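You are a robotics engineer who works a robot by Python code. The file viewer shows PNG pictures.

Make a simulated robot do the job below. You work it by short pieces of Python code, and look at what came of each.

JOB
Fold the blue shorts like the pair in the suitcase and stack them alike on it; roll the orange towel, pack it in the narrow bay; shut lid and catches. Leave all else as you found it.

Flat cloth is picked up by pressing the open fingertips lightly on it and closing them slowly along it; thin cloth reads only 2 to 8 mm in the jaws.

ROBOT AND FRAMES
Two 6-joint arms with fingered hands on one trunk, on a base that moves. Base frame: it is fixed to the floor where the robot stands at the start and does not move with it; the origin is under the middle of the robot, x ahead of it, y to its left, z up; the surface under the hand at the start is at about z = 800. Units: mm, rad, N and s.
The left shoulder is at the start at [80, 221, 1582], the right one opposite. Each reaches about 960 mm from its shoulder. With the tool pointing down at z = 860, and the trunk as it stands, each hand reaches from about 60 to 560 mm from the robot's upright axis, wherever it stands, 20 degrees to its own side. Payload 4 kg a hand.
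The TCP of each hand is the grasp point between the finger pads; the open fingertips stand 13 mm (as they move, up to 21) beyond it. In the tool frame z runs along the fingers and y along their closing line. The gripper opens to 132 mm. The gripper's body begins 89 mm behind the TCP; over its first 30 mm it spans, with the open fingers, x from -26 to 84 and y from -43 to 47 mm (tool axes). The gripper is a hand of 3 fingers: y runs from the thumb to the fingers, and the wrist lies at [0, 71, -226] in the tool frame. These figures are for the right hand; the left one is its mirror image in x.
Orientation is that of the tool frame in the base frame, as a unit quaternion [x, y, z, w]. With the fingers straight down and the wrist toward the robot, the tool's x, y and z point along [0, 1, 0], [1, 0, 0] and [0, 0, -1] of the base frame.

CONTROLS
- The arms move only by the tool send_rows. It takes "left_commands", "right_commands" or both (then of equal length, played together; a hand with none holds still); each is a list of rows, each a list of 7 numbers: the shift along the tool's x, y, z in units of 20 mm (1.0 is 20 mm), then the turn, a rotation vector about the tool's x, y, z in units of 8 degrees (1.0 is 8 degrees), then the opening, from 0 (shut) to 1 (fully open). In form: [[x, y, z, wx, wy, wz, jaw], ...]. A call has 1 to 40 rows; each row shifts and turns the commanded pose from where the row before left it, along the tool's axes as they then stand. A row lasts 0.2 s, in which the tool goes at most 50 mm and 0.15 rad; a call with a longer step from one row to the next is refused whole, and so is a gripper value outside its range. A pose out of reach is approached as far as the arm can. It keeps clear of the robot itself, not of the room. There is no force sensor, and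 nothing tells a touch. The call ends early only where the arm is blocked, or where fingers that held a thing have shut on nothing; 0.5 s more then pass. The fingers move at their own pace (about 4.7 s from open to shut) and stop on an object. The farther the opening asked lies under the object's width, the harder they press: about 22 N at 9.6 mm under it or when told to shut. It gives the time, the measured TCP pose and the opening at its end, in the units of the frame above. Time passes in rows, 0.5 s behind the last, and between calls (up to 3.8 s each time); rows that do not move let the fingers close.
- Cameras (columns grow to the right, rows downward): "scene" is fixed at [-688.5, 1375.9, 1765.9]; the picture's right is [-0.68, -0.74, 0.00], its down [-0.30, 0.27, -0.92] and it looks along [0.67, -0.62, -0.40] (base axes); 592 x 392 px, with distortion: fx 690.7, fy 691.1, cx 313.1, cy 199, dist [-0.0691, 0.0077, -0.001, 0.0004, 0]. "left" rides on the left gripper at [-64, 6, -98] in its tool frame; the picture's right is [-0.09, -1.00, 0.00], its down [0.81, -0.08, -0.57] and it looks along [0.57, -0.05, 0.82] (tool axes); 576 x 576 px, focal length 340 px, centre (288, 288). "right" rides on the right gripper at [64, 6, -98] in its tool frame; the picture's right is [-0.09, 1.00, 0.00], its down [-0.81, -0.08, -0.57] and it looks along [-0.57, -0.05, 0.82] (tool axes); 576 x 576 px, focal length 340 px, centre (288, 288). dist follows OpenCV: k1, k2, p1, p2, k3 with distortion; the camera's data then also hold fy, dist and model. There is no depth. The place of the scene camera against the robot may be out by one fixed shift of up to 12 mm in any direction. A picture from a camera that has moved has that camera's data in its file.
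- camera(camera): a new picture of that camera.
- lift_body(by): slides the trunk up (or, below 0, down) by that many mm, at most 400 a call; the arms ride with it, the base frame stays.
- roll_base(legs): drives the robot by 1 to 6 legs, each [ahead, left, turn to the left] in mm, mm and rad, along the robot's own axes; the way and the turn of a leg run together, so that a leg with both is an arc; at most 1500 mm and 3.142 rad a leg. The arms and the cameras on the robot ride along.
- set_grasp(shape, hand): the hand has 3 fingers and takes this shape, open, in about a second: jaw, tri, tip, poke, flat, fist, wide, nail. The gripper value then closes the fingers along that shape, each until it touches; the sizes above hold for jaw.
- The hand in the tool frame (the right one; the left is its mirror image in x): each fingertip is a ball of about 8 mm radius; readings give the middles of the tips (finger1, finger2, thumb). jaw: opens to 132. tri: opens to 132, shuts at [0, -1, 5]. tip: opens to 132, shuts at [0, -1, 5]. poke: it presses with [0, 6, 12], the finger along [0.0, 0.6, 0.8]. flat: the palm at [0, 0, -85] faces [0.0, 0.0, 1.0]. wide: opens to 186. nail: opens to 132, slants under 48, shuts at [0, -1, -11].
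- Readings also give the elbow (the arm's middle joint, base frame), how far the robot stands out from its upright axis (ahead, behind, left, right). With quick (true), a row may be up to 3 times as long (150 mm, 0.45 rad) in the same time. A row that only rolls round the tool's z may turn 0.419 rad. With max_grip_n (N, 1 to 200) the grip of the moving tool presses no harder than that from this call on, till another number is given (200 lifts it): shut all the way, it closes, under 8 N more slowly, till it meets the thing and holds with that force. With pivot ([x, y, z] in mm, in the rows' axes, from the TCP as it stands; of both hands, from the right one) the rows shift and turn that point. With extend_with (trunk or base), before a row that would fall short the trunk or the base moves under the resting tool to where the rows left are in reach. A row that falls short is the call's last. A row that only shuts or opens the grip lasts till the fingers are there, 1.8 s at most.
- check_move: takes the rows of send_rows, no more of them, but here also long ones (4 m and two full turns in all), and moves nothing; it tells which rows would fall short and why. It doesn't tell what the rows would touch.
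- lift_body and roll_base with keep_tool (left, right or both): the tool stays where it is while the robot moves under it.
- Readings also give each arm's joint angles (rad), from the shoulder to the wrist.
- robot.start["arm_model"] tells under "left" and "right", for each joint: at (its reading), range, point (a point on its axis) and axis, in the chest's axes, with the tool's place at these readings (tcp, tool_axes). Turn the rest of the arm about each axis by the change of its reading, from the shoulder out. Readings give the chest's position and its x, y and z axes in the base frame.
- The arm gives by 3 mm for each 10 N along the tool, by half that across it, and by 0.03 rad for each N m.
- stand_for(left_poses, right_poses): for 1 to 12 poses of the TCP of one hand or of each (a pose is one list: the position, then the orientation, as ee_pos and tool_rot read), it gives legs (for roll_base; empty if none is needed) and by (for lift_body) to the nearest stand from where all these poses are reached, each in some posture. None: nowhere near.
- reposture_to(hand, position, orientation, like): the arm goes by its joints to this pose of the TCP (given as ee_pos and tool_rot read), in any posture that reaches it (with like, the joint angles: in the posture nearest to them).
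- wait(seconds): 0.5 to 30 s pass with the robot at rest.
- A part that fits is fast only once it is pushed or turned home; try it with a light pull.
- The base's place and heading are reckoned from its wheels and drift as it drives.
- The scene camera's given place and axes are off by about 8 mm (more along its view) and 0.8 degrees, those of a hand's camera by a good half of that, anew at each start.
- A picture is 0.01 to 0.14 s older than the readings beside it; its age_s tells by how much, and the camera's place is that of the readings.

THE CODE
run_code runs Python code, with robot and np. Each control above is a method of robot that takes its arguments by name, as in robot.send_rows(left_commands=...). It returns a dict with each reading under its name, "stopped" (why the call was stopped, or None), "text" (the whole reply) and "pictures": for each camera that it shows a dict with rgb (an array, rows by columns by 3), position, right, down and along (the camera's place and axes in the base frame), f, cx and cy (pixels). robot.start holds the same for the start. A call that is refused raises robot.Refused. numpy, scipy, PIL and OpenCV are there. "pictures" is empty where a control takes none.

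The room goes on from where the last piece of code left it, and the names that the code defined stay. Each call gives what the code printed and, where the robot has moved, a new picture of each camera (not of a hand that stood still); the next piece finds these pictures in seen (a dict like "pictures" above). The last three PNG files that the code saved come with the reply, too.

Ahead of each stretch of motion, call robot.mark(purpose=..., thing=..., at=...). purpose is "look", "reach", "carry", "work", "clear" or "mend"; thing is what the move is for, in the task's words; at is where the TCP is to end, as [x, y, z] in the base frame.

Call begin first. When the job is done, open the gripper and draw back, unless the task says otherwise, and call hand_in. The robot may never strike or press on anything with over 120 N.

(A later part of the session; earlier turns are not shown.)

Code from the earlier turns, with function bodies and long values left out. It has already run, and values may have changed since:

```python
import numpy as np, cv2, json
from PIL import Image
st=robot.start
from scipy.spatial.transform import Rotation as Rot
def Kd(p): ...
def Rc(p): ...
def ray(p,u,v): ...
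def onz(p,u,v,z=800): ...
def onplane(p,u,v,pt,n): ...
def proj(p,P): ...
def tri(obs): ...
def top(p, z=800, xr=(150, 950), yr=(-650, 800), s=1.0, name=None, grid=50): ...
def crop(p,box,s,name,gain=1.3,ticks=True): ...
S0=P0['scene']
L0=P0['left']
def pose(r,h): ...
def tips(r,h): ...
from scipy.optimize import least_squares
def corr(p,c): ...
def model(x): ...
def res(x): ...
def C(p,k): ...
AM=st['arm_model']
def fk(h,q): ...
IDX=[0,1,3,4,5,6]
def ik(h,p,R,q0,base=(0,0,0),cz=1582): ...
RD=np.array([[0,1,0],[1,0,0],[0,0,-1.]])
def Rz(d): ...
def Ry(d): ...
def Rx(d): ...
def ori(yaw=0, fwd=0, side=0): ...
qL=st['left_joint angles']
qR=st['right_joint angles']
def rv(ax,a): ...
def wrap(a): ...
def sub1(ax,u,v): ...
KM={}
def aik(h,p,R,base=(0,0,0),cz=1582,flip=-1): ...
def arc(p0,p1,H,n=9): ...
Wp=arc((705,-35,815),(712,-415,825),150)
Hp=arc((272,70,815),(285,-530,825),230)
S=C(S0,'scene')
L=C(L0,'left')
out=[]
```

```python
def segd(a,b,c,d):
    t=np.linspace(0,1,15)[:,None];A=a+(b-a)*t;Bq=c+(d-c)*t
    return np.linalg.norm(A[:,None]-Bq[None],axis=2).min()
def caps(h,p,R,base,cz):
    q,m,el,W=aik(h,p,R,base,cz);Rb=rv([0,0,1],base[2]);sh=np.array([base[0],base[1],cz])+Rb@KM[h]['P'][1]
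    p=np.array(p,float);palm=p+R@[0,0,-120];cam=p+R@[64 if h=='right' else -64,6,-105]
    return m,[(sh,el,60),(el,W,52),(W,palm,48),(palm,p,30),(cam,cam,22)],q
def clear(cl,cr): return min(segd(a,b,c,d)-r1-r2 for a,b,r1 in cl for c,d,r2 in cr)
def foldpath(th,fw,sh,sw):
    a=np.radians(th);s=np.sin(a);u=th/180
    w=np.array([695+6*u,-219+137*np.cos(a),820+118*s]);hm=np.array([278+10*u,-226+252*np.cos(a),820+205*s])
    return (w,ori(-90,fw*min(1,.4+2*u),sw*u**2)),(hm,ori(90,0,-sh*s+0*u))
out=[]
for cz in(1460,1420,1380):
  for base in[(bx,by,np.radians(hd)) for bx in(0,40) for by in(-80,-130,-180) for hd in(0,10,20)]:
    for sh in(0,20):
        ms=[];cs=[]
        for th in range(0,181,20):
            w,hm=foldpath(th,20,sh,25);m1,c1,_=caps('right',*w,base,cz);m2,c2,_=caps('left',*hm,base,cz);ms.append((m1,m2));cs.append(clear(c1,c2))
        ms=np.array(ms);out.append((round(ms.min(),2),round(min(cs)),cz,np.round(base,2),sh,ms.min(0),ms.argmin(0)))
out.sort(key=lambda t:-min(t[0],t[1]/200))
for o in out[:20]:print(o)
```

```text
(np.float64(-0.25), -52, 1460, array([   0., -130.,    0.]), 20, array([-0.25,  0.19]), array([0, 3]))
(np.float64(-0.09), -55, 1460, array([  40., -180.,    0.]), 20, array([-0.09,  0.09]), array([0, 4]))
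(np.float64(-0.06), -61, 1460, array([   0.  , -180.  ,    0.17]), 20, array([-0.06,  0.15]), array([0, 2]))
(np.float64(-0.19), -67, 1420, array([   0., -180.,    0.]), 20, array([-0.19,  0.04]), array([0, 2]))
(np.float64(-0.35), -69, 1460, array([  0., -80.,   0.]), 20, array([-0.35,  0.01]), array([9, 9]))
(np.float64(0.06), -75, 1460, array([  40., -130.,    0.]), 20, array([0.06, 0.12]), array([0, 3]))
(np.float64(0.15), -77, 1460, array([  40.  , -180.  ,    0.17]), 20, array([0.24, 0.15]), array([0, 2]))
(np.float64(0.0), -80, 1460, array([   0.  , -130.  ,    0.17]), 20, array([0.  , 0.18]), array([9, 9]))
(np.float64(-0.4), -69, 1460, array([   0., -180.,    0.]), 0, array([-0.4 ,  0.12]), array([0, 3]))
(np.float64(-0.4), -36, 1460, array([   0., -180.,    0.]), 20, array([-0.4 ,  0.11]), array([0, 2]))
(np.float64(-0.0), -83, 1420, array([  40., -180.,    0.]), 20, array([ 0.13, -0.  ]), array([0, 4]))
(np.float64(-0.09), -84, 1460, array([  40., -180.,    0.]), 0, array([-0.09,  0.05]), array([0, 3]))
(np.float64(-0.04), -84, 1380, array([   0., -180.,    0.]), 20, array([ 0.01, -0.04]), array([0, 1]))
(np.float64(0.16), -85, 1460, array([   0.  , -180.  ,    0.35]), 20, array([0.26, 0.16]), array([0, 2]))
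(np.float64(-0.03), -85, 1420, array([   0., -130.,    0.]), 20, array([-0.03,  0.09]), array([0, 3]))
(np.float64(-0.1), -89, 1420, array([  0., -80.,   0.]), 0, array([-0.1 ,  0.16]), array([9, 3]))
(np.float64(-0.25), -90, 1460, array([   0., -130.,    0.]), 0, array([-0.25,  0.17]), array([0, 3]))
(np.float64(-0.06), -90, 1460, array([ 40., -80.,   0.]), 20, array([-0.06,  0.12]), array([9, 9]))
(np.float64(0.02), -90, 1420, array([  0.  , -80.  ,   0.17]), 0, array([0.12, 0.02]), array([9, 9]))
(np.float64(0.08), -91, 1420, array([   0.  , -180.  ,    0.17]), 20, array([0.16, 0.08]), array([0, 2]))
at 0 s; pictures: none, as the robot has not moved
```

```python
def foldpath(th,fw,sh,sw,fh,yh):
    a=np.radians(th);s=np.sin(a);u=th/180
    w=np.array([695+6*u,-219+137*np.cos(a),820+118*s]);hm=np.array([280+10*u,-226+252*np.cos(a),820+195*s])
    return (w,ori(90,fw*min(1,.15+2*u),sw*u**2)),(hm,ori(yh,fh*min(1,2.5*u),sh*s))
out=[]
for cz in(1460,1420,1380):
  for base in[(bx,by,np.radians(hd)) for bx in(0,40) for by in(-100,-150,-200,-250) for hd in(0,-10,-20)]:
    for sh,fh,yh in[(a,b,c) for a in(0,25) for b in(0,20) for c in(-90,-75)]:
        ms=[];cs=[]
        for th in range(0,181,30):
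            w,hm=foldpath(th,30,sh,10,fh,yh);m1,c1,_=caps('left',*w,base,cz);m2,c2,_=caps('right',*hm,base,cz);ms.append((m1,m2))
            if min(m1,m2)<-.3: cs.append(-99);break
            cs.append(clear(c1,c2))
        ms=np.array(ms);out.append((round(ms.min(),2),round(min(cs)),cz,np.round(base,2),sh,fh,yh,ms.min(0),ms.argmin(0),np.argmin(cs)))
out.sort(key=lambda t:-min(t[0],t[1]/200))
for o in out[:20]:print(o)
```

```text
(np.float64(0.04), -12, 1460, array([   0.  , -150.  ,   -0.35]), 25, 20, -90, array([0.09, 0.04]), array([6, 5]), np.int64(1))
(np.float64(-0.01), -12, 1460, array([  40.  , -100.  ,   -0.35]), 0, 20, -90, array([ 0.06, -0.01]), array([6, 5]), np.int64(1))
(np.float64(0.0), -13, 1460, array([   0.  , -200.  ,   -0.17]), 25, 20, -90, array([0. , 0.1]), array([6, 5]), np.int64(1))
(np.float64(-0.02), -17, 1460, array([   0.  , -200.  ,   -0.17]), 25, 20, -75, array([ 0.  , -0.02]), array([6, 5]), np.int64(1))
(np.float64(-0.09), -14, 1460, array([   0.  , -150.  ,   -0.35]), 25, 20, -75, array([ 0.09, -0.09]), array([6, 5]), np.int64(1))
(np.float64(-0.04), -20, 1460, array([  40.  , -150.  ,   -0.35]), 25, 20, -90, array([ 0.33, -0.04]), array([6, 5]), np.int64(1))
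(np.float64(-0.1), -19, 1420, array([   0., -200.,    0.]), 25, 20, -90, array([-0.1 , -0.09]), array([6, 5]), np.int64(1))
(np.float64(-0.08), -21, 1460, array([   0.  , -200.  ,   -0.17]), 25, 0, -90, array([ 0.  , -0.08]), array([6, 5]), np.int64(1))
(np.float64(-0.11), -17, 1460, array([   0., -250.,    0.]), 25, 0, -90, array([-0.11, -0.  ]), array([6, 5]), np.int64(1))
(np.float64(-0.11), -8, 1460, array([   0., -250.,    0.]), 25, 20, -90, array([-0.11,  0.14]), array([6, 3]), np.int64(1))
(np.float64(-0.11), -14, 1460, array([   0., -250.,    0.]), 25, 20, -75, array([-0.11,  0.07]), array([6, 5]), np.int64(1))
(np.float64(-0.11), -19, 1420, array([   0.  , -150.  ,   -0.17]), 25, 20, -90, array([-0.01, -0.11]), array([6, 5]), np.int64(1))
(np.float64(-0.12), -13, 1460, array([  40.  , -100.  ,   -0.35]), 0, 20, -75, array([ 0.06, -0.12]), array([6, 5]), np.int64(1))
(np.float64(-0.0), -25, 1460, array([  40.  , -150.  ,   -0.17]), 0, 20, -90, array([ 0.01, -0.  ]), array([6, 3]), np.int64(1))
(np.float64(0.01), -26, 1460, array([  40.  , -200.  ,   -0.17]), 25, 20, -90, array([0.26, 0.01]), array([6, 5]), np.int64(1))
(np.float64(-0.14), -18, 1460, array([   0.  , -150.  ,   -0.35]), 25, 0, -90, array([ 0.09, -0.14]), array([6, 5]), np.int64(1))
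(np.float64(-0.14), -20, 1460, array([   0., -250.,    0.]), 25, 0, -75, array([-0.11, -0.14]), array([6, 5]), np.int64(1))
(np.float64(-0.05), -28, 1460, array([  40.  , -150.  ,   -0.17]), 0, 20, -75, array([ 0.01, -0.05]), array([6, 5]), np.int64(1))
(np.float64(-0.14), -2, 1460, array([  40.  , -150.  ,   -0.17]), 25, 20, -90, array([ 0.01, -0.14]), array([6, 5]), np.int64(1))
(np.float64(-0.14), -7, 1460, array([  40., -200.,    0.]), 25, 20, -90, array([-0.06, -0.14]), array([6, 5]), np.int64(1))
at 0 s; pictures: none, as the robot has not moved
```

```python
def plan2(roll,fw0,fw,fh,yh,sh):
    w0=np.array([695,-82,820.]);h0=np.array([282,26,820.])
    w1=np.array([697,-219+roll/2,905.]);h1=np.array([285,-226+roll/2,985.])
    w2=w1-[0,roll,0];h2=h1-[0,roll,0]
    w3=np.array([701,-356,828.]);h3=np.array([292,-478,828.])
    A=[];Bq=[]
    for u in(0,.33,.66,1):
        A.append(((w0+(w1-w0)*u,ori(90,fw0+(fw-fw0)*u)),(h0+(h1-h0)*u,ori(yh,fh*u,sh*u))))
        Bq.append(((w2+(w3-w2)*u,ori(90,fw,10*u)),(h2+(h3-h2)*u,ori(yh,fh*(1-.3*u),sh*(1-u)+10*u))))
    return A,Bq
out=[]
for cz in(1460,1420,1380):
  for base in[(bx,by,0) for bx in(0,40) for by in(-1,-50,-100)]:
    for roll,fh,yh,sh in[(r,b,c,d) for r in(150,180) for b in(0,15,30) for c in(-90,-75) for d in(0,-20)]:
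        A,Bq=plan2(roll,3,25,fh,yh,sh);ms=[];cs=[]
        for seq,b in((A,base),(Bq,(base[0],base[1]-roll,0))):
          for w,hm in seq:
            m1,c1,_=caps('left',*w,b,cz);m2,c2,_=caps('right',*hm,b,cz);ms.append((m1,m2));cs.append(clear(c1,c2))
        ms=np.array(ms);out.append((round(ms.min(),2),round(min(cs)),cz,base,roll,fh,yh,sh,ms.min(0),ms.argmin(0),np.argmin(cs)))
out.sort(key=lambda t:-min(t[0],t[1]/200))
for o in out[:20]:print(o)
print([o for o in out if o[3]==(0,-1,0)][:5])
```

```text
(np.float64(0.07), 47, 1460, (40, -100, 0), 150, 15, -90, -20, array([0.07, 0.11]), array([0, 7]), np.int64(2))
(np.float64(0.07), 80, 1460, (40, -100, 0), 150, 30, -90, 0, array([0.07, 0.07]), array([0, 3]), np.int64(2))
(np.float64(0.07), 60, 1460, (40, -100, 0), 150, 30, -90, -20, array([0.07, 0.13]), array([0, 3]), np.int64(2))
(np.float64(0.07), 49, 1460, (40, -100, 0), 150, 30, -75, -20, array([0.07, 0.09]), array([0, 7]), np.int64(1))
(np.float64(0.07), 60, 1460, (40, -100, 0), 180, 0, -90, 0, array([0.07, 0.13]), array([0, 3]), np.int64(2))
(np.float64(0.07), 33, 1460, (40, -100, 0), 180, 0, -90, -20, array([0.07, 0.15]), array([0, 7]), np.int64(2))
(np.float64(0.07), 65, 1460, (40, -100, 0), 180, 15, -90, 0, array([0.07, 0.07]), array([0, 3]), np.int64(2))
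(np.float64(0.07), 41, 1460, (40, -100, 0), 180, 15, -90, -20, array([0.07, 0.16]), array([0, 3]), np.int64(2))
(np.float64(0.07), 63, 1460, (40, -100, 0), 180, 15, -75, 0, array([0.07, 0.08]), array([0, 3]), np.int64(1))
(np.float64(0.07), 37, 1460, (40, -100, 0), 180, 15, -75, -20, array([0.07, 0.13]), array([0, 7]), np.int64(1))
(np.float64(0.07), 73, 1460, (40, -100, 0), 180, 30, -90, 0, array([0.07, 0.08]), array([0, 3]), np.int64(2))
(np.float64(0.07), 53, 1460, (40, -100, 0), 180, 30, -90, -20, array([0.07, 0.15]), array([0, 3]), np.int64(2))
(np.float64(0.07), 70, 1460, (40, -100, 0), 180, 30, -75, 0, array([0.07, 0.07]), array([0, 3]), np.int64(1))
(np.float64(0.07), 46, 1460, (40, -100, 0), 180, 30, -75, -20, array([0.07, 0.15]), array([0, 3]), np.int64(1))
(np.float64(0.06), 19, 1420, (40, -100, 0), 180, 0, -90, -20, array([0.29, 0.06]), array([0, 3]), np.int64(2))
(np.float64(0.06), 25, 1420, (40, -100, 0), 180, 15, -90, -20, array([0.29, 0.06]), array([0, 5]), np.int64(2))
(np.float64(0.06), 29, 1420, (40, -100, 0), 180, 30, -75, -20, array([0.29, 0.06]), array([0, 5]), np.int64(1))
(np.float64(0.05), 67, 1460, (40, -100, 0), 150, 0, -90, 0, array([0.07, 0.05]), array([0, 7]), np.int64(2))
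(np.float64(0.05), 40, 1460, (40, -100, 0), 150, 0, -90, -20, array([0.07, 0.05]), array([0, 7]), np.int64(2))
(np.float64(0.05), 71, 1460, (40, -100, 0), 150, 15, -90, 0, array([0.07, 0.05]), array([0, 3]), np.int64(2))
[(np.float64(-0.16), 84, 1380, (0, -1, 0), 180, 30, -90, -20, array([-0.09, -0.16]), array([0, 3]), np.int64(2)), (np.float64(-0.17), 97, 1380, (0, -1, 0), 180, 15, -90, 0, array([-0.09, -0.17]), array([0, 7]), np.int64(2)), (np.float64(-0.17), 74, 1380, (0, -1, 0), 180, 15, -90, -20, array([-0.09, -0.17]), array([0, 7]), np.int64(2)), (np.float64(-0.18), 104, 1380, (0, -1, 0), 180, 30, -90, 0, array([-0.09, -0.18]), array([0, 3]), np.int64(1)), (np.float64(-0.19), 108, 1380, (0, -1, 0), 150, 30, -90, 0, array([-0.19, -0.18]), array([7, 7]), np.int64(1))]
at 0 s; pictures: none, as the robot has not moved
```

```python
from scipy.interpolate import PchipInterpolator
from scipy.spatial.transform import Slerp
last=st
CMD={h:[*pose(st,h),132.] for h in('left','right')}
def base_of(r):
    b=r['robot x, y, heading'];return (b[0],b[1],b[2]),r['chest position'][2]
def show(r):
    global last;last=r
    print('t',r['time'],'stop',r['stopped'],'base',r['robot x, y, heading'],'cz',r['chest position'][2])
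    for h in('left','right'):
        p,R=pose(r,h);print(' ',h,p,'err',(p-CMD[h][0]).round(1),'rot',np.degrees(Rot.from_matrix(R@CMD[h][1].T).as_rotvec()).round(1),'open',r[h+'_opening'],'q',r[h+'_joint angles'])
def sync(r,hands=('left','right')):
    for h in hands: CMD[h][0],CMD[h][1]=pose(r,h)
def dense(h,keys,start=None):
    s0=start or CMD[h]
    ks=[tuple(s0)]
    for k in keys:
        k=list(k)+[None]*(3-len(k));ks.append(tuple(ks[-1][i] if k[i] is None else k[i] for i in range(3)))
    return np.array([np.array(k[0],float) for k in ks]),Rot.from_matrix([k[1] for k in ks]),np.array([k[2] for k in ks],float)
def traj(K,v=32,w=.11,n=None,ease=True,start=None,lin=False):
    D={h:dense(h,k,start and start[h]) for h,k in K.items()}
    m=len(next(iter(K.values())));seg=np.full(m,.05)
    for P,R,J in D.values():
        seg=np.maximum(seg,np.maximum(np.linalg.norm(np.diff(P,axis=0),axis=1)/v,(R[1:]*R[:-1].inv()).magnitude()/w))
    T=np.r_[0,np.cumsum(seg)];N=n or int(np.ceil(T[-1]+(1.5 if ease else 0)))
    while True:
        sp=np.ones(N)
        if ease and N>=4: sp[0]=sp[-1]=.45;sp[1]=sp[-2]=.85
        t=np.clip(np.cumsum(sp)/sp.sum()*T[-1],0,T[-1]);out={};ok=True
        for h,(P,R,J) in D.items():
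            pp=np.c_[[np.interp(t,T,P[:,i]) for i in range(3)]].T if (lin or m==1) else PchipInterpolator(T,P)(t)
            rr=Slerp(T,R)(t);jj=np.interp(t,T,J)
            out[h]=[(a,b,c) for a,b,c in zip(pp,rr.as_matrix(),jj)]
            allr=Rot.concatenate([R[0],rr])
            if np.linalg.norm(np.diff(np.r_[P[:1],pp],axis=0),axis=1).max()>48 or (allr[1:]*allr[:-1].inv()).magnitude().max()>.145: ok=False
        if ok: return out
        N+=1
def torows(h,tr,start=None):
    p,R,_=start or CMD[h];rows=[]
    for a,b,j in tr:
        rows.append([*map(float,R.T@(a-p)/20),*map(float,np.degrees(Rot.from_matrix(R.T@b).as_rotvec())/8),float(np.clip(j/132,0,1))]);p,R=a,b
    return rows
def verify(T,base=None,cz=None,step=1):
    b,c=base_of(last);base=base or b;cz=cz or c;N=len(next(iter(T.values())));ms=[];cs=[];qs=[]
    for i in range(0,N,step):
        r=[caps(h,*(T[h][i][:2] if h in T else CMD[h][:2]),base,cz) for h in('left','right')]
        ms.append([r[0][0],r[1][0]]);cs.append(clear(r[0][1],r[1][1]));qs.append(np.r_[r[0][2],r[1][2]])
    ms=np.array(ms);print('rows',N,'margin',ms.min(0),ms.argmin(0)*step,'clear',round(min(cs)),np.argmin(cs)*step,'dq',np.abs(np.diff(qs,axis=0)).max().round(2) if len(qs)>1 else 0)
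    return ms,np.array(qs)
def check(T):
    r=robot.check_move(**{h+'_commands':torows(h,t)[:40] for h,t in T.items()});print(r['text']);return r
def play(T,quiet=False,**kw):
    global last
    N=len(next(iter(T.values())))
    for i in range(0,N,40):
        r=robot.send_rows(**{h+'_commands':torows(h,t[i:i+40]) for h,t in T.items()},**kw)
        for h,t in T.items(): CMD[h]=list(t[min(i+40,N)-1])
        last=r
        if r['stopped']: print(r['text'].split('\n')[0]);break
    if not quiet or r['stopped']: show(r)
    return r
def ride(r):
    # the commanded poses ride with base and trunk
    global last
    (b0,c0),(b1,c1)=base_of(last),base_of(r);Rr=rv([0,0,1],b1[2]-b0[2])
    for h in CMD:
        CMD[h][0]=Rr@(CMD[h][0]-[b0[0],b0[1],c0])+[b1[0],b1[1],c1];CMD[h][1]=Rr@CMD[h][1]
    show(r);return r
def goto(x,y,hd=0,**kw):
    b,_=base_of(last);d=rv([0,0,1],-b[2])@[x-b[0],y-b[1],0]
    r=robot.roll_base(legs=[[float(d[0]),float(d[1]),float(hd-b[2])]],**kw)
    return ride(r)
def mark(p,t,at): robot.mark(purpose=p,thing=t,at=[float(round(a)) for a in at])
off=np.array([43,-89,0])
K={'left':[(np.array([695,-58,1025])-off,ori(90,4),48)],'right':[(np.array([282,46,1025])-off,ori(-90,0),48)]}
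T=traj(K,v=35);verify(T);check(T)
```

```text
rows 18 margin [ 0.05 -0.18] [0 4] clear 15 17 dq 0.19
right hand would fall short: row 1, 2, 3, 4, 5, 6, 7, 8, 9, 10, 11, 12, 13, 14, 15, 16, 17, 18 (row 1: joint 5 at its end (1 is at the shoulder); short by 11.0 mm and 0.035 rad; another posture of the arm reaches the last pose; with extend_with the robot looks for a place from which the rows are in reach)
left fingertips at the last pose, as now bent (base frame): [[662.0, 106.0, 1022.0], [638.0, 106.0, 1021.0], [650.0, -43.0, 1023.0]]
right fingertips at the last pose, as now bent (base frame): [[249.0, 62.0, 1021.0], [225.0, 62.0, 1021.0], [237.0, 211.0, 1022.0]]
at 0 s; pictures: scene
```

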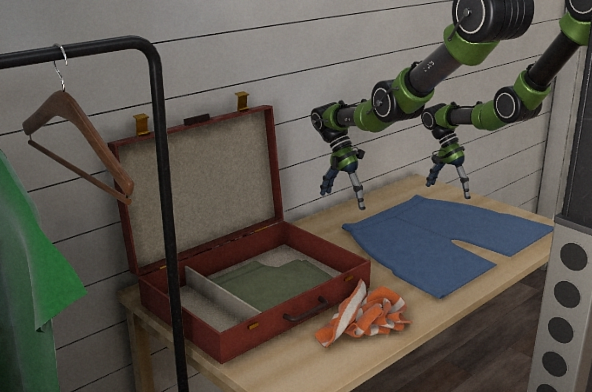

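```python
for h in('left','right'):
    print(h,aik(h,*K[h][0][:2],(2.3,-1.1,0),1582))
for f in(15,25,35):
    K={'left':[(np.array([630,70,1000]),ori(40,8),90),(np.array([695,-58,1025])-off,ori(90,4),48)],'right':[(np.array([420,-110,950]),ori(-35,f),90),(np.array([282,46,1010])-off,ori(-90,0),48)]}
    T=traj(K,v=35);ms,qs=verify(T);print(ms[:,1])
```

```text
left (array([-0.21,  0.54,  0.  ,  1.06,  0.68, -1.41,  1.71]), np.float64(0.6011289744023309), array([ 300.82,  173.6 , 1277.84]), array([ 636.25,  101.7 , 1250.05]))
right (array([-1.07, -0.14,  0.  ,  1.96,  0.34, -1.2 ,  2.62]), np.float64(0.38379625111096694), array([  74.8 , -234.52, 1203.91]), array([ 238.97,   64.32, 1250.61]))
rows 18 margin [ 0.04 -0.08] [0 2] clear 21 17 dq 0.2
[-0.03 -0.07 -0.08 -0.08 -0.04  0.01  0.09  0.17  0.23  0.3   0.37  0.46  0.54  0.63  0.66  0.65  0.49  0.4 ]
rows 18 margin [ 0.04 -0.06] [0 1] clear 21 17 dq 0.2
[-0.03 -0.06 -0.05 -0.02  0.05  0.14  0.26  0.36  0.4   0.44  0.5   0.56  0.62  0.65  0.65  0.64  0.48  0.4 ]
rows 20 margin [ 0.04 -0.04] [0 1] clear 21 19 dq 0.2
[-0.02 -0.04 -0.03  0.02  0.09  0.18  0.3   0.44  0.56  0.57  0.58  0.61  0.63  0.64  0.64  0.64  0.64  0.61  0.47  0.4 ]
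at 0 s; pictures: none, as the robot has not moved
```

```python
off=np.array([43,-79,0])
K={'left':[(np.array([611,90,984]),ori(4,6),125),(np.array([635,60,990]),ori(45,10),88),(np.array([695,-58,998])-off,ori(90,4),48)],
   'right':[(np.array([525,-295,921]),ori(-3,11),125),(np.array([410,-110,940]),ori(-40,25),88),(np.array([282,46,988])-off,ori(-90,0),48)]}
T=traj(K,v=35);ms,qs=verify(T);print(ms[:,1]);check(T)
```

```text
rows 19 margin [0.02 0.  ] [1 0] clear 38 18 dq 0.19
[0.   0.02 0.04 0.05 0.07 0.11 0.17 0.27 0.38 0.45 0.49 0.55 0.61 0.67 0.68 0.68 0.68 0.53 0.44]
every row is in reach
left fingertips at the last pose, as now bent (base frame): [[662.0, 96.0, 995.0], [638.0, 96.0, 994.0], [650.0, -53.0, 996.0]]
right fingertips at the last pose, as now bent (base frame): [[250.0, 51.0, 984.0], [226.0, 51.0, 984.0], [238.0, 200.0, 985.0]]
at 0 s; pictures: scene
```

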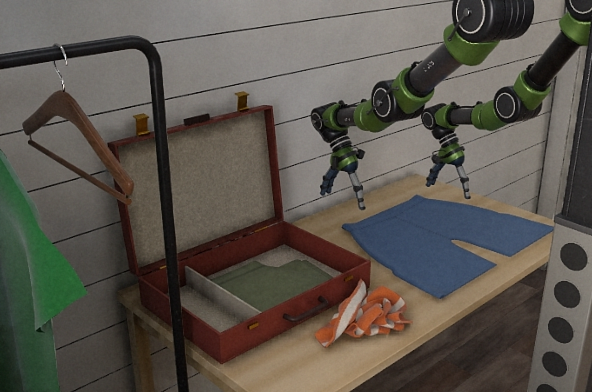

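```python
LOG=[]
def snap(tag,cams=('scene','left','right')):
    d={'tag':tag,'r':last}
    for c in cams: d[c]=robot.camera(camera=c)['pictures'][c]
    LOG.append(d);return d
mark('reach','blue shorts',(695,-58,860))
r=goto(45,-80);snap('A0')
K={'left':[(CMD['left'][0]+[4,-6,1],ori(4,6),125),(np.array([635,60,990])+off,ori(45,10),88),(np.array([695,-58,998]),ori(90,4),48)],
   'right':[(CMD['right'][0]+[-11,20,0],ori(-3,11),125),(np.array([410,-110,940])+off,ori(-40,25),88),(np.array([282,46,988]),ori(-90,0),48)]}
T=traj(K,v=35);verify(T);r=play(T);d=snap('A1')
print(r['left_fingertips'],r['right_fingertips'],r['stands out'])
```

```text
t 2.1 stop None base [39.6, -79.0, 0.0] cz 1582.4
  left [647.5  18.7 983.4] err [3.3 0.9 0.1] rot [-0.2  0.   0.1] open 132.0 q [-0.206, 0.763, 0.0, 0.541, 0.143, -1.986, 0.216]
  right [ 577.3 -393.5  922.5] err [3.8 0.1 1.2] rot [0.  0.  0.1] open 132.0 q [0.178, 0.487, 0.0, 0.84, -0.126, -2.011, -0.192]
rows 19 margin [0.02 0.  ] [1 0] clear 40 18 dq 0.19
t 7.4 stop None base [39.7, -79.2, 0.0] cz 1582.4
  left [697.3 -57.8 999.1] err [2.3 0.2 1.1] rot [-0.1  0.2 -0.1] open 48.9 q [-0.225, 0.567, 0.0, 0.935, 0.689, -1.323, 1.655]
  right [284.8  44.9 989.6] err [ 2.8 -1.1  1.6] rot [-0.1  0.1  0.2] open 48.9 q [-1.042, -0.168, 0.0, 1.876, 0.372, -1.112, 2.548]
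[[-12.2, 31.6, 4.8], [12.5, 32.0, 5.3], [0.2, -33.2, 4.1]] [[12.4, 32.4, 4.9], [-12.5, 31.9, 4.7], [0.4, -33.4, 4.0]] [740.0, 290.0, 310.0, 320.0]
at 7 s; pictures: scene, right, left
```

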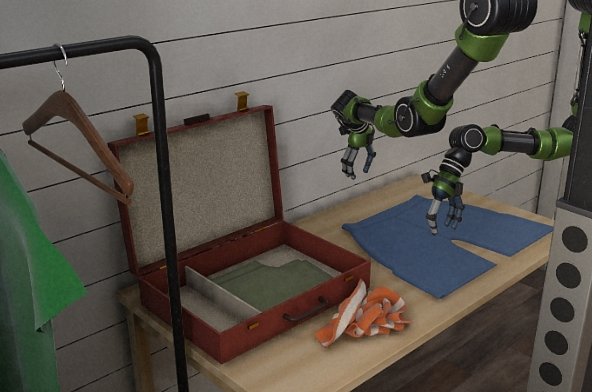

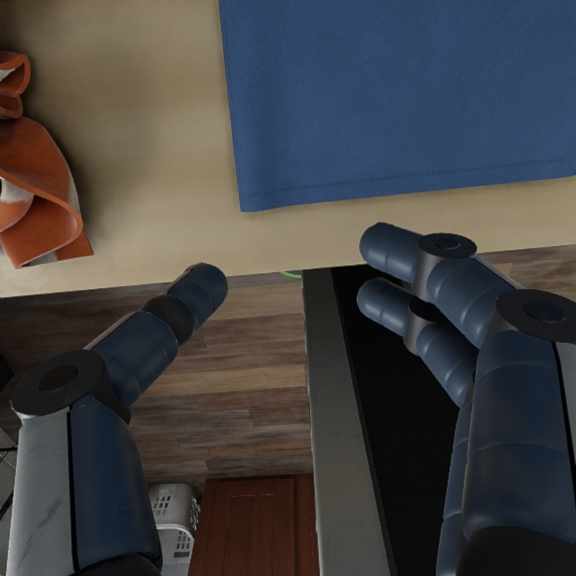

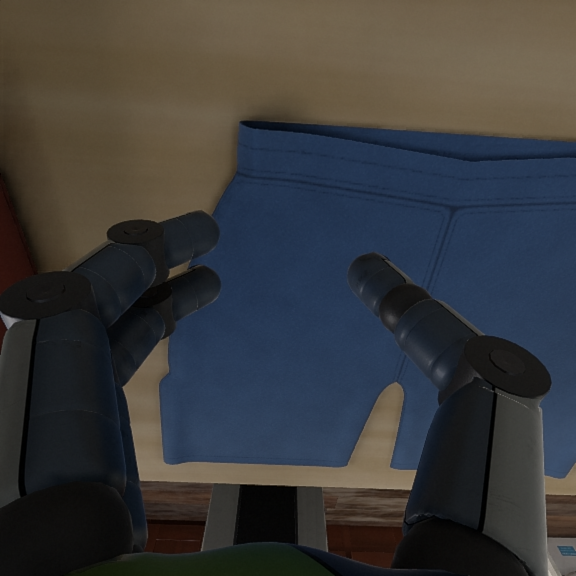

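```python
r=ride(robot.lift_body(by=-135));d=snap('A2')
for k in('left','right'):
    a=crop(LOG[-2][k],(120,60,420,330),3,None,gain=1.8);b=crop(d[k],(120,60,420,330),3,None,gain=1.8)
    Image.fromarray(np.hstack([a,b])).save(k+'.png')
print(onz(C(LOG[-2]['right'],'right'),290,276,150),onz(C(LOG[-2]['right'],'right'),290,276,250))
```

```text
t 9.6 stop None base [39.7, -79.2, 0.0] cz 1447.5
  left [696.9 -58.  864.9] err [1.9 0.  1.8] rot [-0.1  0.2 -0.1] open 48.9 q [-0.225, 0.565, 0.0, 0.941, 0.689, -1.326, 1.656]
  right [284.6  44.5 855.1] err [ 2.6 -1.5  2. ] rot [-0.   0.1  0.2] open 48.9 q [-1.042, -0.169, 0.0, 1.88, 0.372, -1.114, 2.548]
[-256.98   85.08  150.  ] [-192.11   80.21  250.  ]
at 10 s; pictures: scene, right, left, left.png, right.png
```

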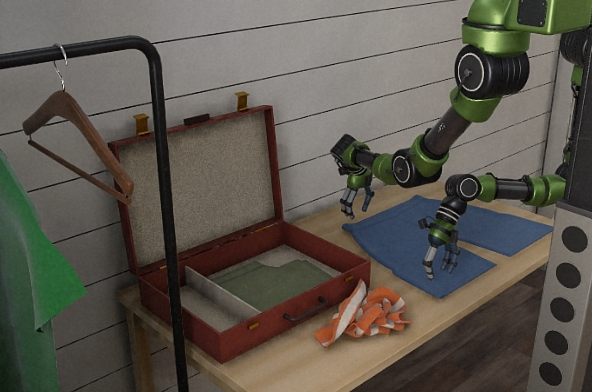

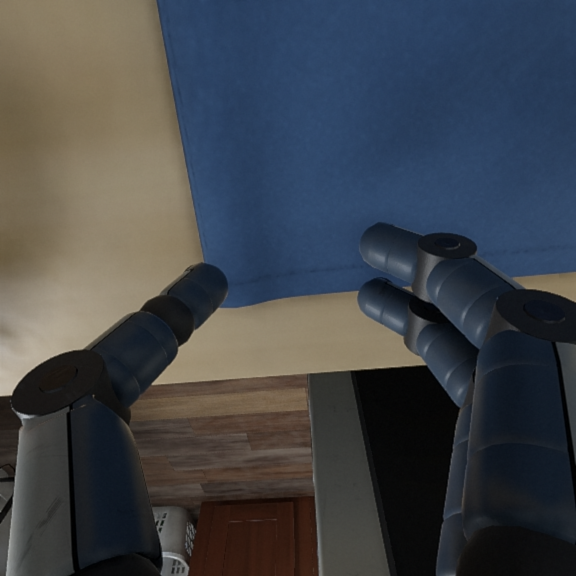

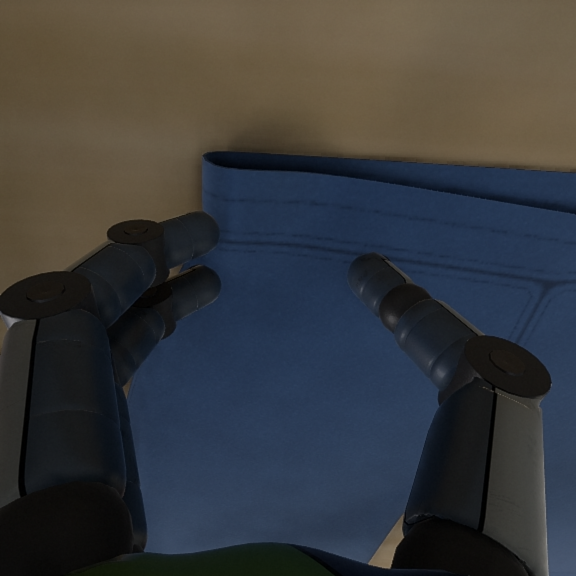

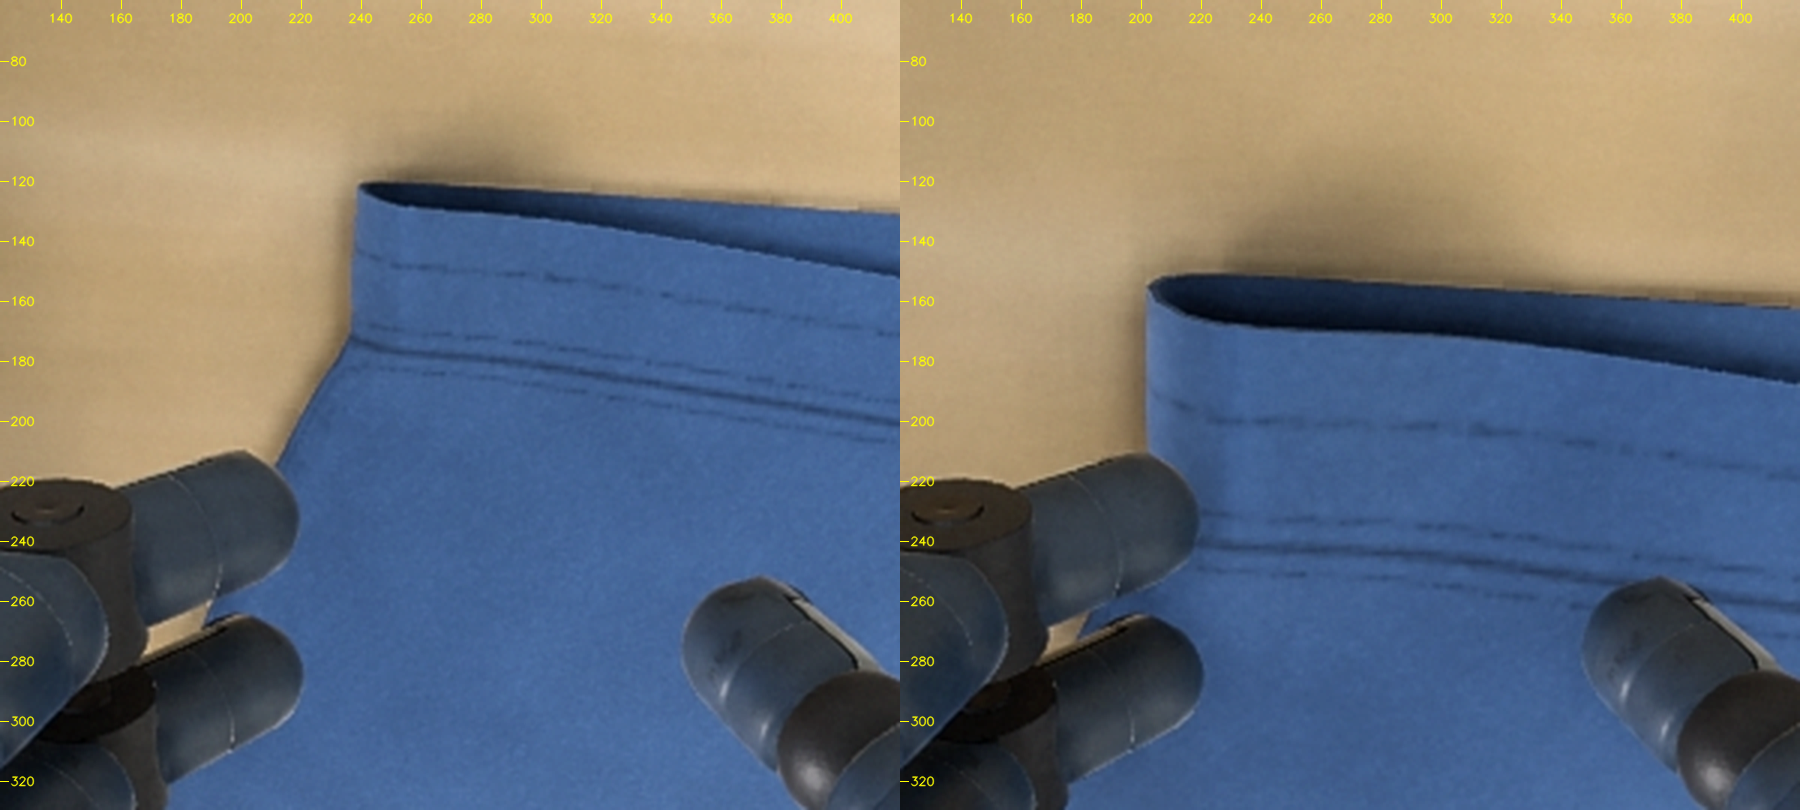

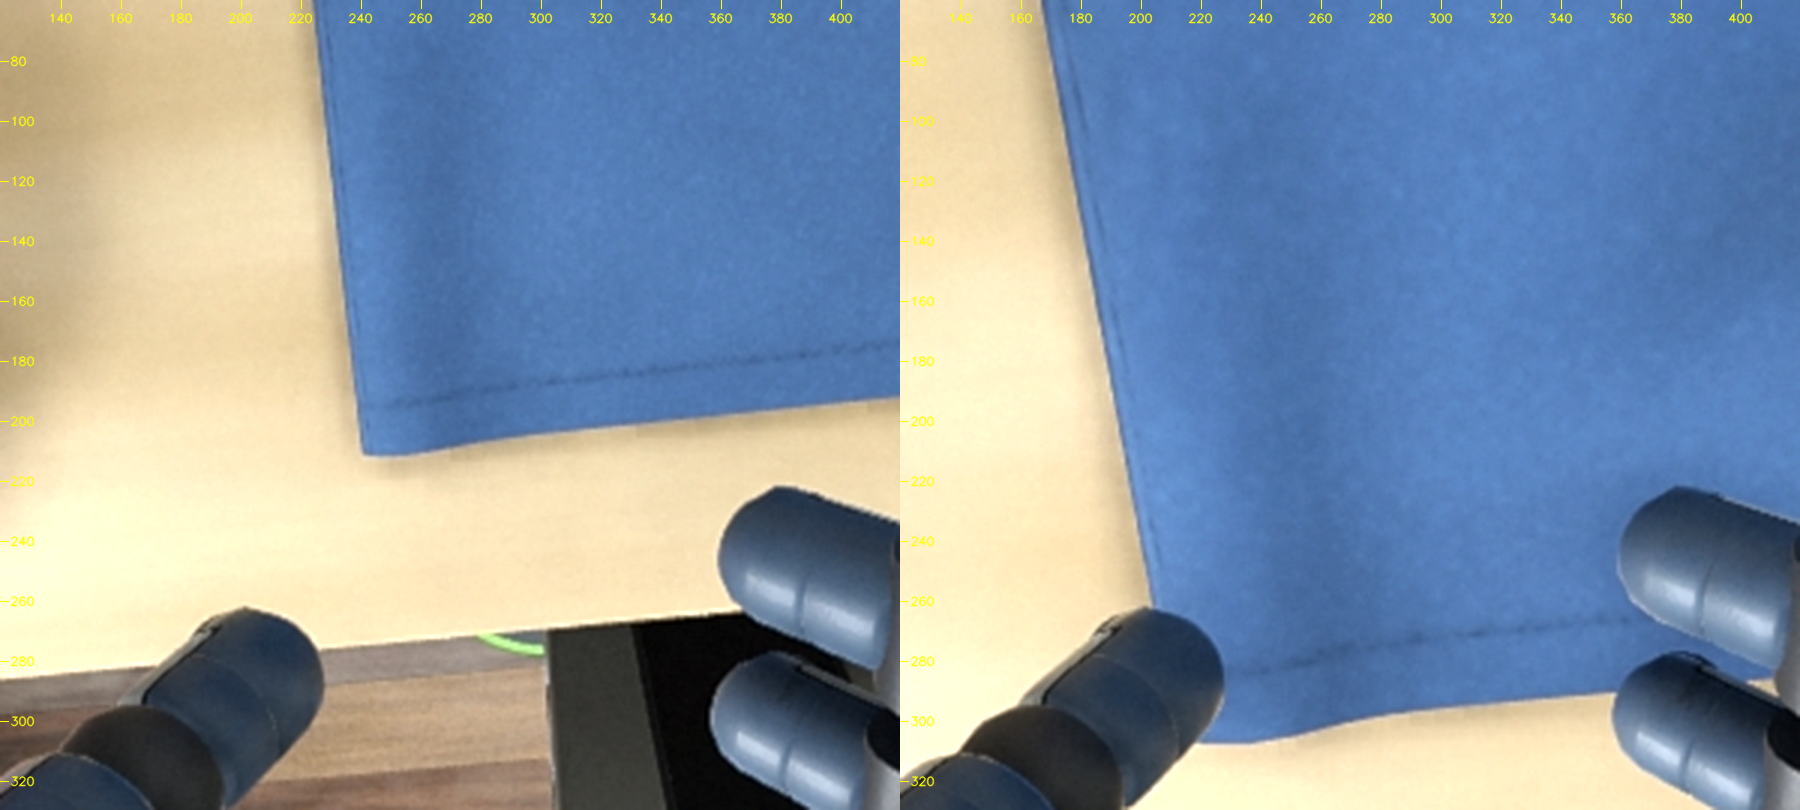

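```python
A1,A2=LOG[1],LOG[2]
obs={'left':[(197.5,231),(201,284),(369,274)],'right':[(381,244),(377.5,298),(206,284)]}
for h in obs:
    print(h,proj(A2[h],tips(A2['r'],h)),proj(C(A2[h],h),tips(A2['r'],h)))
for cal in(0,1):
    f=(lambda p,k:C(p,k)) if cal else (lambda p,k:p)
    l1,l2,r1,r2=f(A1['left'],'left'),f(A2['left'],'left'),f(A1['right'],'right'),f(A2['right'],'right')
    print('waist corner',tri([(l1,239.3,122),(l2,202.3,155)]))
    print('T seam',tri([(l1,452,207),(l2,546,282)]))
    print('hem corner',tri([(r1,240.5,211),(r2,212,307)]))
    for z in(795,800,805,810):
        print(z,'edge',onz(r1,290,270.5,z),onz(r2,290,374,z),'back panel',onz(l1,400,129.5,z),onz(l2,470,165.5,z))
a=top(C(A1['left'],'left'),806,xr=(200,800),yr=(-450,200),s=1.4)
b=top(C(A1['right'],'right'),806,xr=(100,700),yr=(-250,350),s=1.4)
Image.fromarray(np.hstack([a,b])).save('a.png')
```

```text
left [[198.56 231.35]
 [201.62 290.35]
 [380.18 278.05]] [[207.54 234.07]
 [209.45 289.54]
 [378.82 278.5 ]]
right [[382.6  228.83]
 [377.01 290.35]
 [195.64 276.53]] [[382.39 236.85]
 [376.84 297.14]
 [196.85 283.41]]
waist corner (array([725.89, -19.97, 819.86]), [0.1, 0.1])
T seam (array([ 669.36, -212.68,  797.89]), [1.1, 1.1])
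hem corner (array([236.7 ,  90.61, 806.93]), [0.2, 0.2])
795 edge [164.13  53.4  795.  ] [164.35  54.12 795.  ] back panel [ 729.54 -149.38  795.  ] [ 727.59 -145.16  795.  ]
800 edge [167.29  53.16 800.  ] [170.18  53.64 800.  ] back panel [ 729.96 -147.78  800.  ] [ 728.37 -142.45  800.  ]
805 edge [170.45  52.92 805.  ] [176.01  53.16 805.  ] back panel [ 730.38 -146.18  805.  ] [ 729.16 -139.74  805.  ]
810 edge [173.6   52.68 810.  ] [181.84  52.68 810.  ] back panel [ 730.79 -144.59  810.  ] [ 729.95 -137.02  810.  ]
waist corner (array([727.68, -16.99, 820.01]), [0.1, 0.1])
T seam (array([ 672.23, -210.72,  803.49]), [0.6, 0.6])
hem corner (array([240.27,  90.19, 807.18]), [0.1, 0.1])
795 edge [168.08  53.12 795.  ] [168.41  53.8  795.  ] back panel [ 731.44 -148.82  795.  ] [ 729.84 -146.21  795.  ]
800 edge [171.21  52.88 800.  ] [174.19  53.34 800.  ] back panel [ 731.88 -147.23  800.  ] [ 730.65 -143.52  800.  ]
805 edge [174.34  52.65 805.  ] [179.98  52.87 805.  ] back panel [ 732.32 -145.65  805.  ] [ 731.46 -140.82  805.  ]
810 edge [177.47  52.42 810.  ] [185.77  52.4  810.  ] back panel [ 732.77 -144.06  810.  ] [ 732.27 -138.12  810.  ]
at 10 s; pictures: a.png
```

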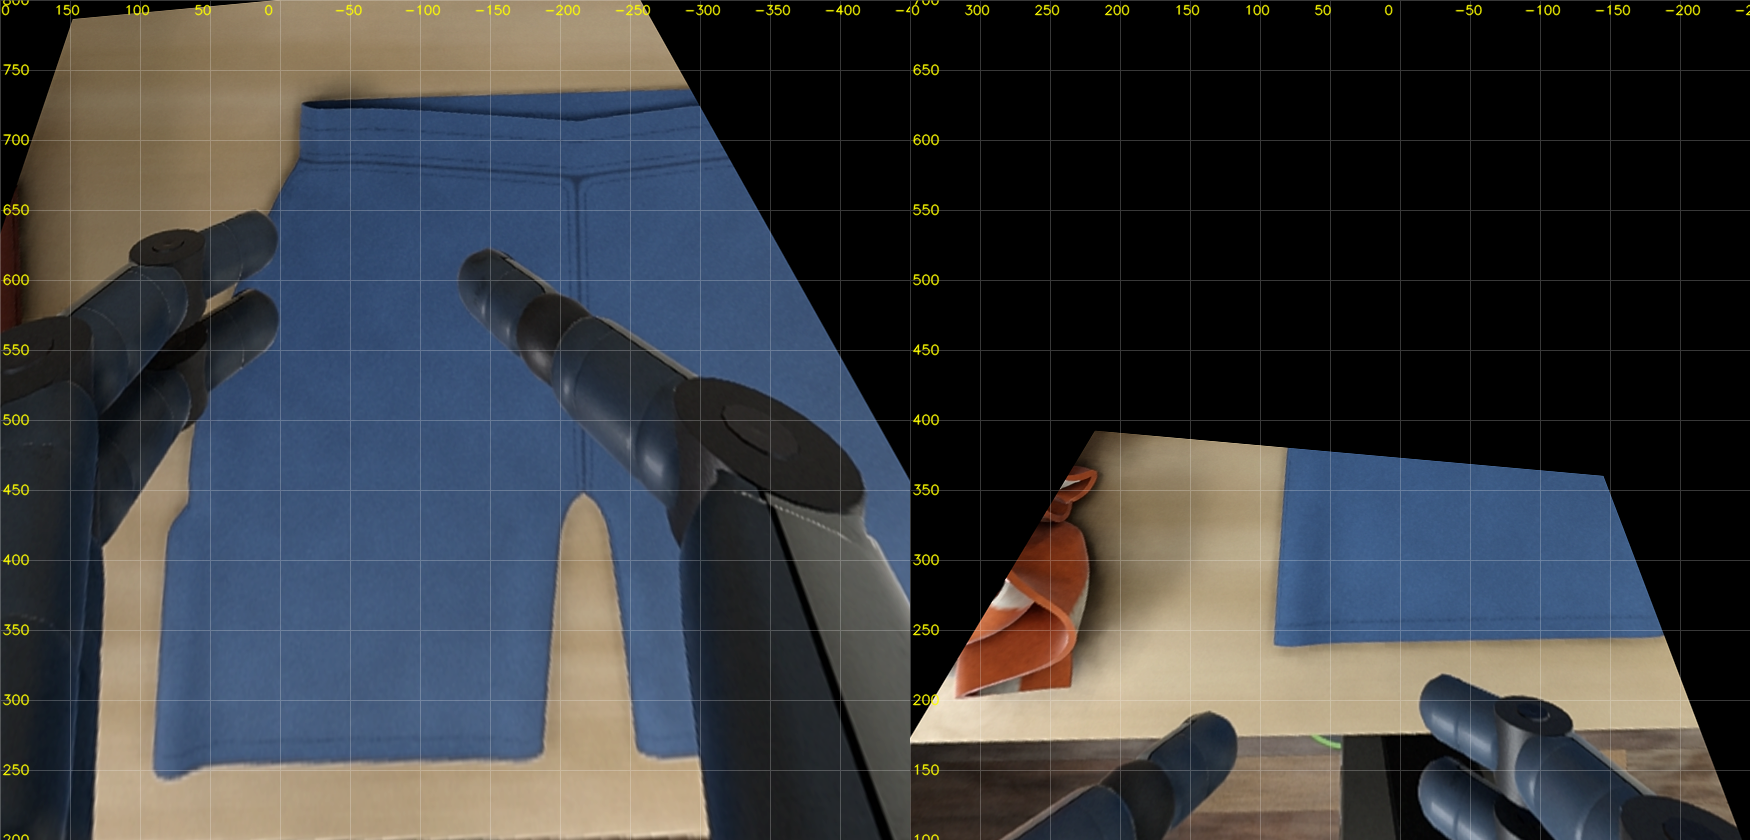

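```python
mark('reach','blue shorts',(696,-57,811))
K={'left':[((695,-57,810),ori(90,3),48)],'right':[((277,47,810),ori(-90,0),48)]}
T=traj(K,v=12);verify(T);r=play(T);d=snap('A3')
print(r['left_fingertips'],r['right_fingertips'])
```

```text
rows 6 margin [0.09 0.46] [5 0] clear 44 0 dq 0.08
t 11.6 stop None base [39.7, -79.2, 0.0] cz 1447.7
  left [698.3 -57.3 816.8] err [ 3.3 -0.3  6.8] rot [ 0.1 -0.1  0. ] open 48.9 q [-0.223, 0.663, 0.0, 0.621, 0.733, -1.169, 1.515]
  right [279.7  45.5 815.7] err [ 2.7 -1.5  5.7] rot [-0.5 -0.   0.2] open 49.2 q [-1.056, -0.164, 0.0, 1.759, 0.382, -1.007, 2.513]
[[-12.2, 31.6, 4.8], [12.2, 32.1, 4.4], [0.2, -33.2, 4.1]] [[12.4, 32.4, 4.9], [-12.5, 31.9, 4.7], [0.4, -33.4, 4.0]]
at 12 s; pictures: scene, right, left
```

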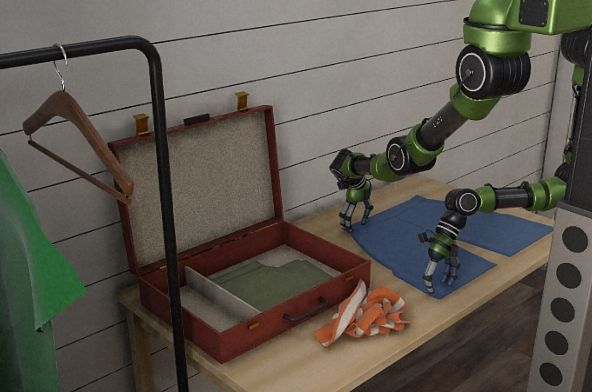

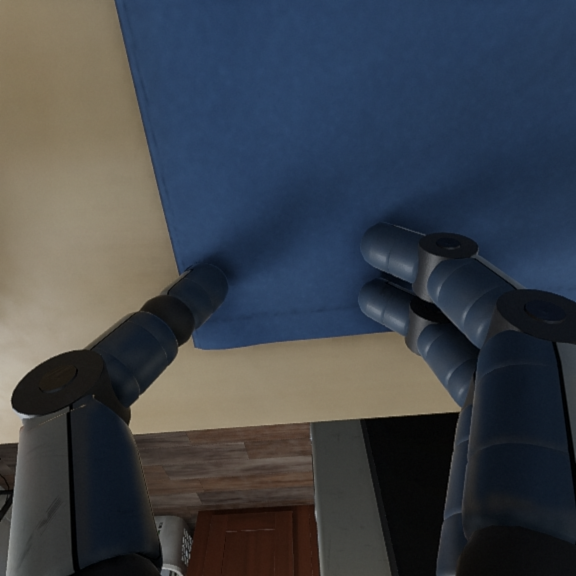

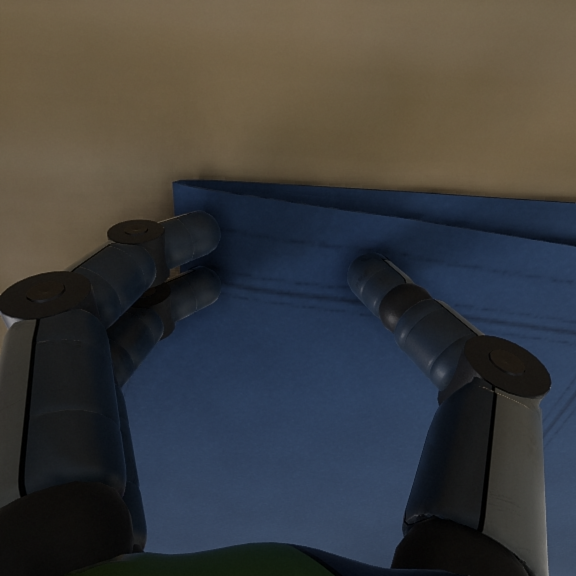

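```python
def pinch(spec,j0=48,n=10,hold=3):
    # spec: hand -> (world shift while closing)
    T={}
    for h,sh in spec.items():
        p,R,_=CMD[h];tr=[]
        for i in range(1,n+1):
            u=i/n;tr.append((p+np.array(sh,float)*u,R,j0*(1-u)))
        tr+=[tr[-1]]*hold;T[h]=tr
    return T
mark('work','blue shorts',(696,-78,813))
T=pinch({'left':(0,-21,2),'right':(0,-21,1.5)});r=play(T);d=snap('A4')
print(r['left_fingertips'],r['right_fingertips'])
```

```text
t 14.4 stop None base [39.7, -79.2, 0.0] cz 1447.5
  left [697.7 -76.9 815.4] err [2.7 1.1 3.4] rot [0.2 0.  0. ] open 14.7 q [-0.257, 0.689, 0.0, 0.569, 0.738, -1.129, 1.525]
  right [280.3  27.1 816.4] err [3.3 1.1 4.9] rot [ 0.3 -0.1  0.2] open 12.9 q [-1.021, -0.215, 0.0, 1.805, 0.412, -1.005, 2.47]
[[-12.0, 9.5, 3.4], [12.1, 11.2, 3.0], [0.3, -8.5, 0.9]] [[11.6, 9.5, 4.0], [-12.6, 11.7, 3.9], [-0.4, -7.3, -0.2]]
at 15 s; pictures: scene, right, left
```

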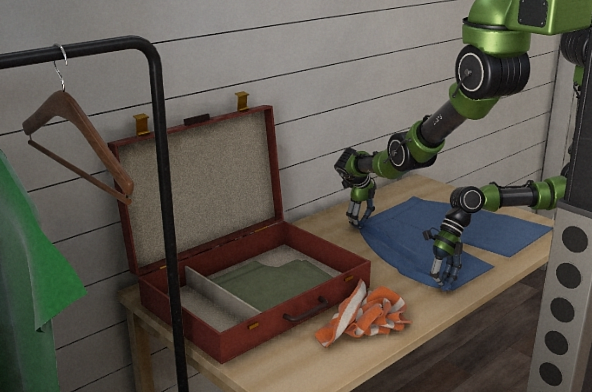

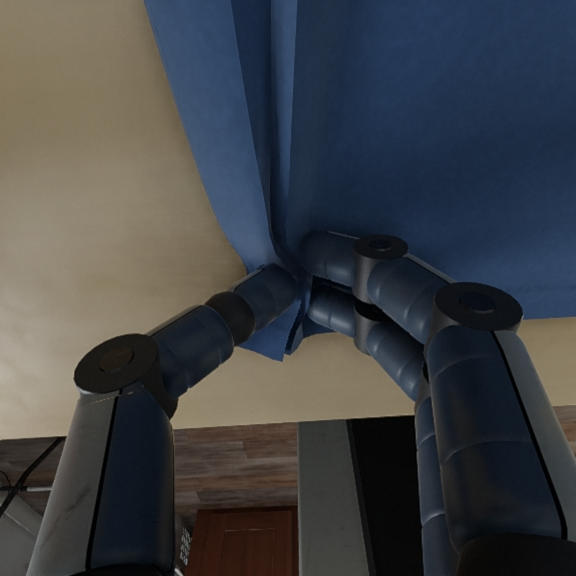

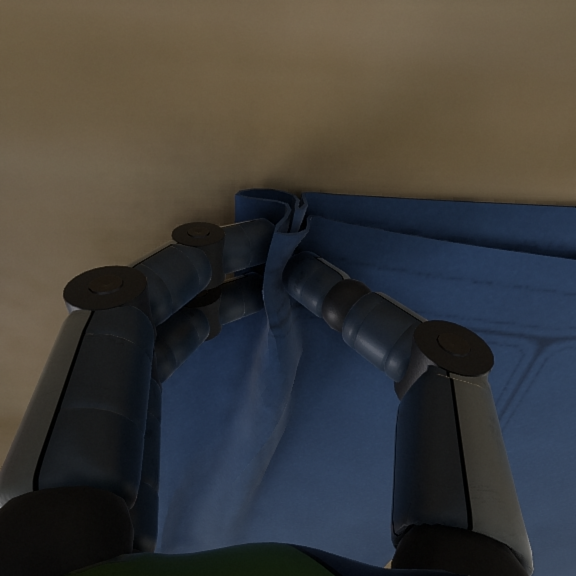

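```python
K={'left':[((696,-95,858),ori(90,12),0),((697,-127,896),ori(90,25),0)],
   'right':[((279,-32,912),ori(-92,8),0),((282,-136,988),ori(-98,20,-8),0)]}
T=traj(K,v=24);ms,_=verify(T)
K2={'left':[((699,-322,872),ori(90,27,5),0),((700,-338,846),ori(90,25,10),0),((701,-343,826),ori(90,22,14),0)],
   'right':[((285,-388,958),ori(-103,22,-4),0),((287,-445,892),ori(-108,20,4),0),((288,-466,828),ori(-110,15,10),0)]}
s2={h:[T[h][-1][0]-[0,170,0],T[h][-1][1],0] for h in T}
T2=traj(K2,v=20,start=s2);ms2,_=verify(T2,base=(39.7,-249,0));print(ms.T,ms2.T)
```

```text
rows 12 margin [0.11 0.01] [ 0 11] clear 52 6 dq 0.11
rows 14 margin [ 0.14 -0.01] [13  1] clear 100 0 dq 0.3
[[0.11 0.19 0.29 0.38 0.47 0.55 0.64 0.72 0.79 0.85 0.9  0.93]
 [0.52 0.5  0.48 0.47 0.4  0.33 0.26 0.2  0.14 0.08 0.03 0.01]] [[ 0.9   0.86  0.81  0.76  0.71  0.64  0.58  0.51  0.44  0.38  0.31  0.24  0.17  0.14]
 [ 0.   -0.01 -0.01  0.01  0.03  0.06  0.1   0.16  0.22  0.29  0.35  0.3   0.28  0.28]]
at 15 s; pictures: none, as the robot has not moved
```

```python
b,cz=base_of(last)
for z in(970,988):
  o=[]
  for y in(-80,-90,-105,-120):
    for f in(-10,0,10,20,30):
        for s in(-30,-15,0,15):
            q,m,el,W=aik('right',(282,-136,z),ori(y,f,s),b,cz);o.append((round(m,2),y,f,s,q,el))
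  o.sort(key=lambda t:-t[0])
  for t in o[:8]:print(z,t)
print(aik('right',(282,-136,988),ori(-98,20,-8),b,cz))
```

```text
970 (np.float64(0.21), -90, -10, 15, array([-0.18, -0.46,  0.  ,  2.35,  0.99, -1.74,  2.06]), array([  -9.27, -323.15, 1092.18]))
970 (np.float64(0.21), -105, 10, -30, array([-1.11, -0.33,  0.  ,  2.35, -0.19, -1.72,  2.74]), array([  81.27, -376.6 , 1079.04]))
970 (np.float64(0.2), -80, 20, -30, array([-1.14, -0.35,  0.  ,  2.36, -0.07, -1.79,  2.34]), array([  80.41, -384.14, 1080.8 ]))
970 (np.float64(0.2), -90, 20, -30, array([-1.18, -0.38,  0.  ,  2.37, -0.17, -1.7 ,  2.5 ]), array([  80.4 , -394.2 , 1083.29]))
970 (np.float64(0.2), -105, 20, -30, array([-1.25, -0.4 ,  0.  ,  2.37, -0.34, -1.61,  2.76]), array([  84.15, -406.1 , 1086.24]))
970 (np.float64(0.19), -80, 30, -30, array([-1.28, -0.42,  0.  ,  2.37, -0.22, -1.67,  2.36]), array([  85.4 , -413.78, 1088.5 ]))
970 (np.float64(0.19), -90, 10, -30, array([-1.04, -0.3 ,  0.  ,  2.34, -0.02, -1.82,  2.51]), array([  81.4 , -364.96, 1076.75]))
970 (np.float64(0.19), -90, 30, -30, array([-1.33, -0.45,  0.  ,  2.37, -0.32, -1.59,  2.53]), array([  88.36, -423.59, 1091.53]))
988 (np.float64(0.17), -90, -10, 15, array([-0.18, -0.44,  0.  ,  2.4 ,  1.  , -1.77,  2.11]), array([  -4.37, -322.23, 1090.39]))
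988 (np.float64(0.17), -105, 10, -30, array([-1.11, -0.31,  0.  ,  2.39, -0.19, -1.78,  2.73]), array([  84.65, -369.73, 1077.33]))
988 (np.float64(0.16), -80, 20, -30, array([-1.14, -0.33,  0.  ,  2.4 , -0.07, -1.85,  2.34]), array([  83.52, -377.36, 1078.97]))
988 (np.float64(0.16), -105, 30, -30, array([-1.4 , -0.46,  0.  ,  2.41, -0.49, -1.56,  2.79]), array([  96.95, -429.23, 1092.94]))
988 (np.float64(0.15), -80, 30, -30, array([-1.28, -0.41,  0.  ,  2.42, -0.22, -1.73,  2.34]), array([  87.12, -407.9 , 1086.51]))
988 (np.float64(0.15), -90, 20, -30, array([-1.18, -0.36,  0.  ,  2.41, -0.17, -1.76,  2.49]), array([  83.1 , -387.61, 1081.35]))
988 (np.float64(0.15), -90, 30, -30, array([-1.33, -0.43,  0.  ,  2.42, -0.32, -1.65,  2.51]), array([  89.69, -418.14, 1089.56]))
988 (np.float64(0.15), -105, -10, -15, array([-0.7 , -0.29,  0.  ,  2.41,  0.3 , -1.82,  2.71]), array([  66.01, -344.51, 1075.53]))
(array([-1.01, -0.63,  0.  ,  2.55, -0.01, -1.24,  2.57]), np.float64(0.010819056829565188), array([  19.63, -459.66, 1119.61]), array([ 195.57, -176.27, 1204.34]))
at 15 s; pictures: none, as the robot has not moved
```

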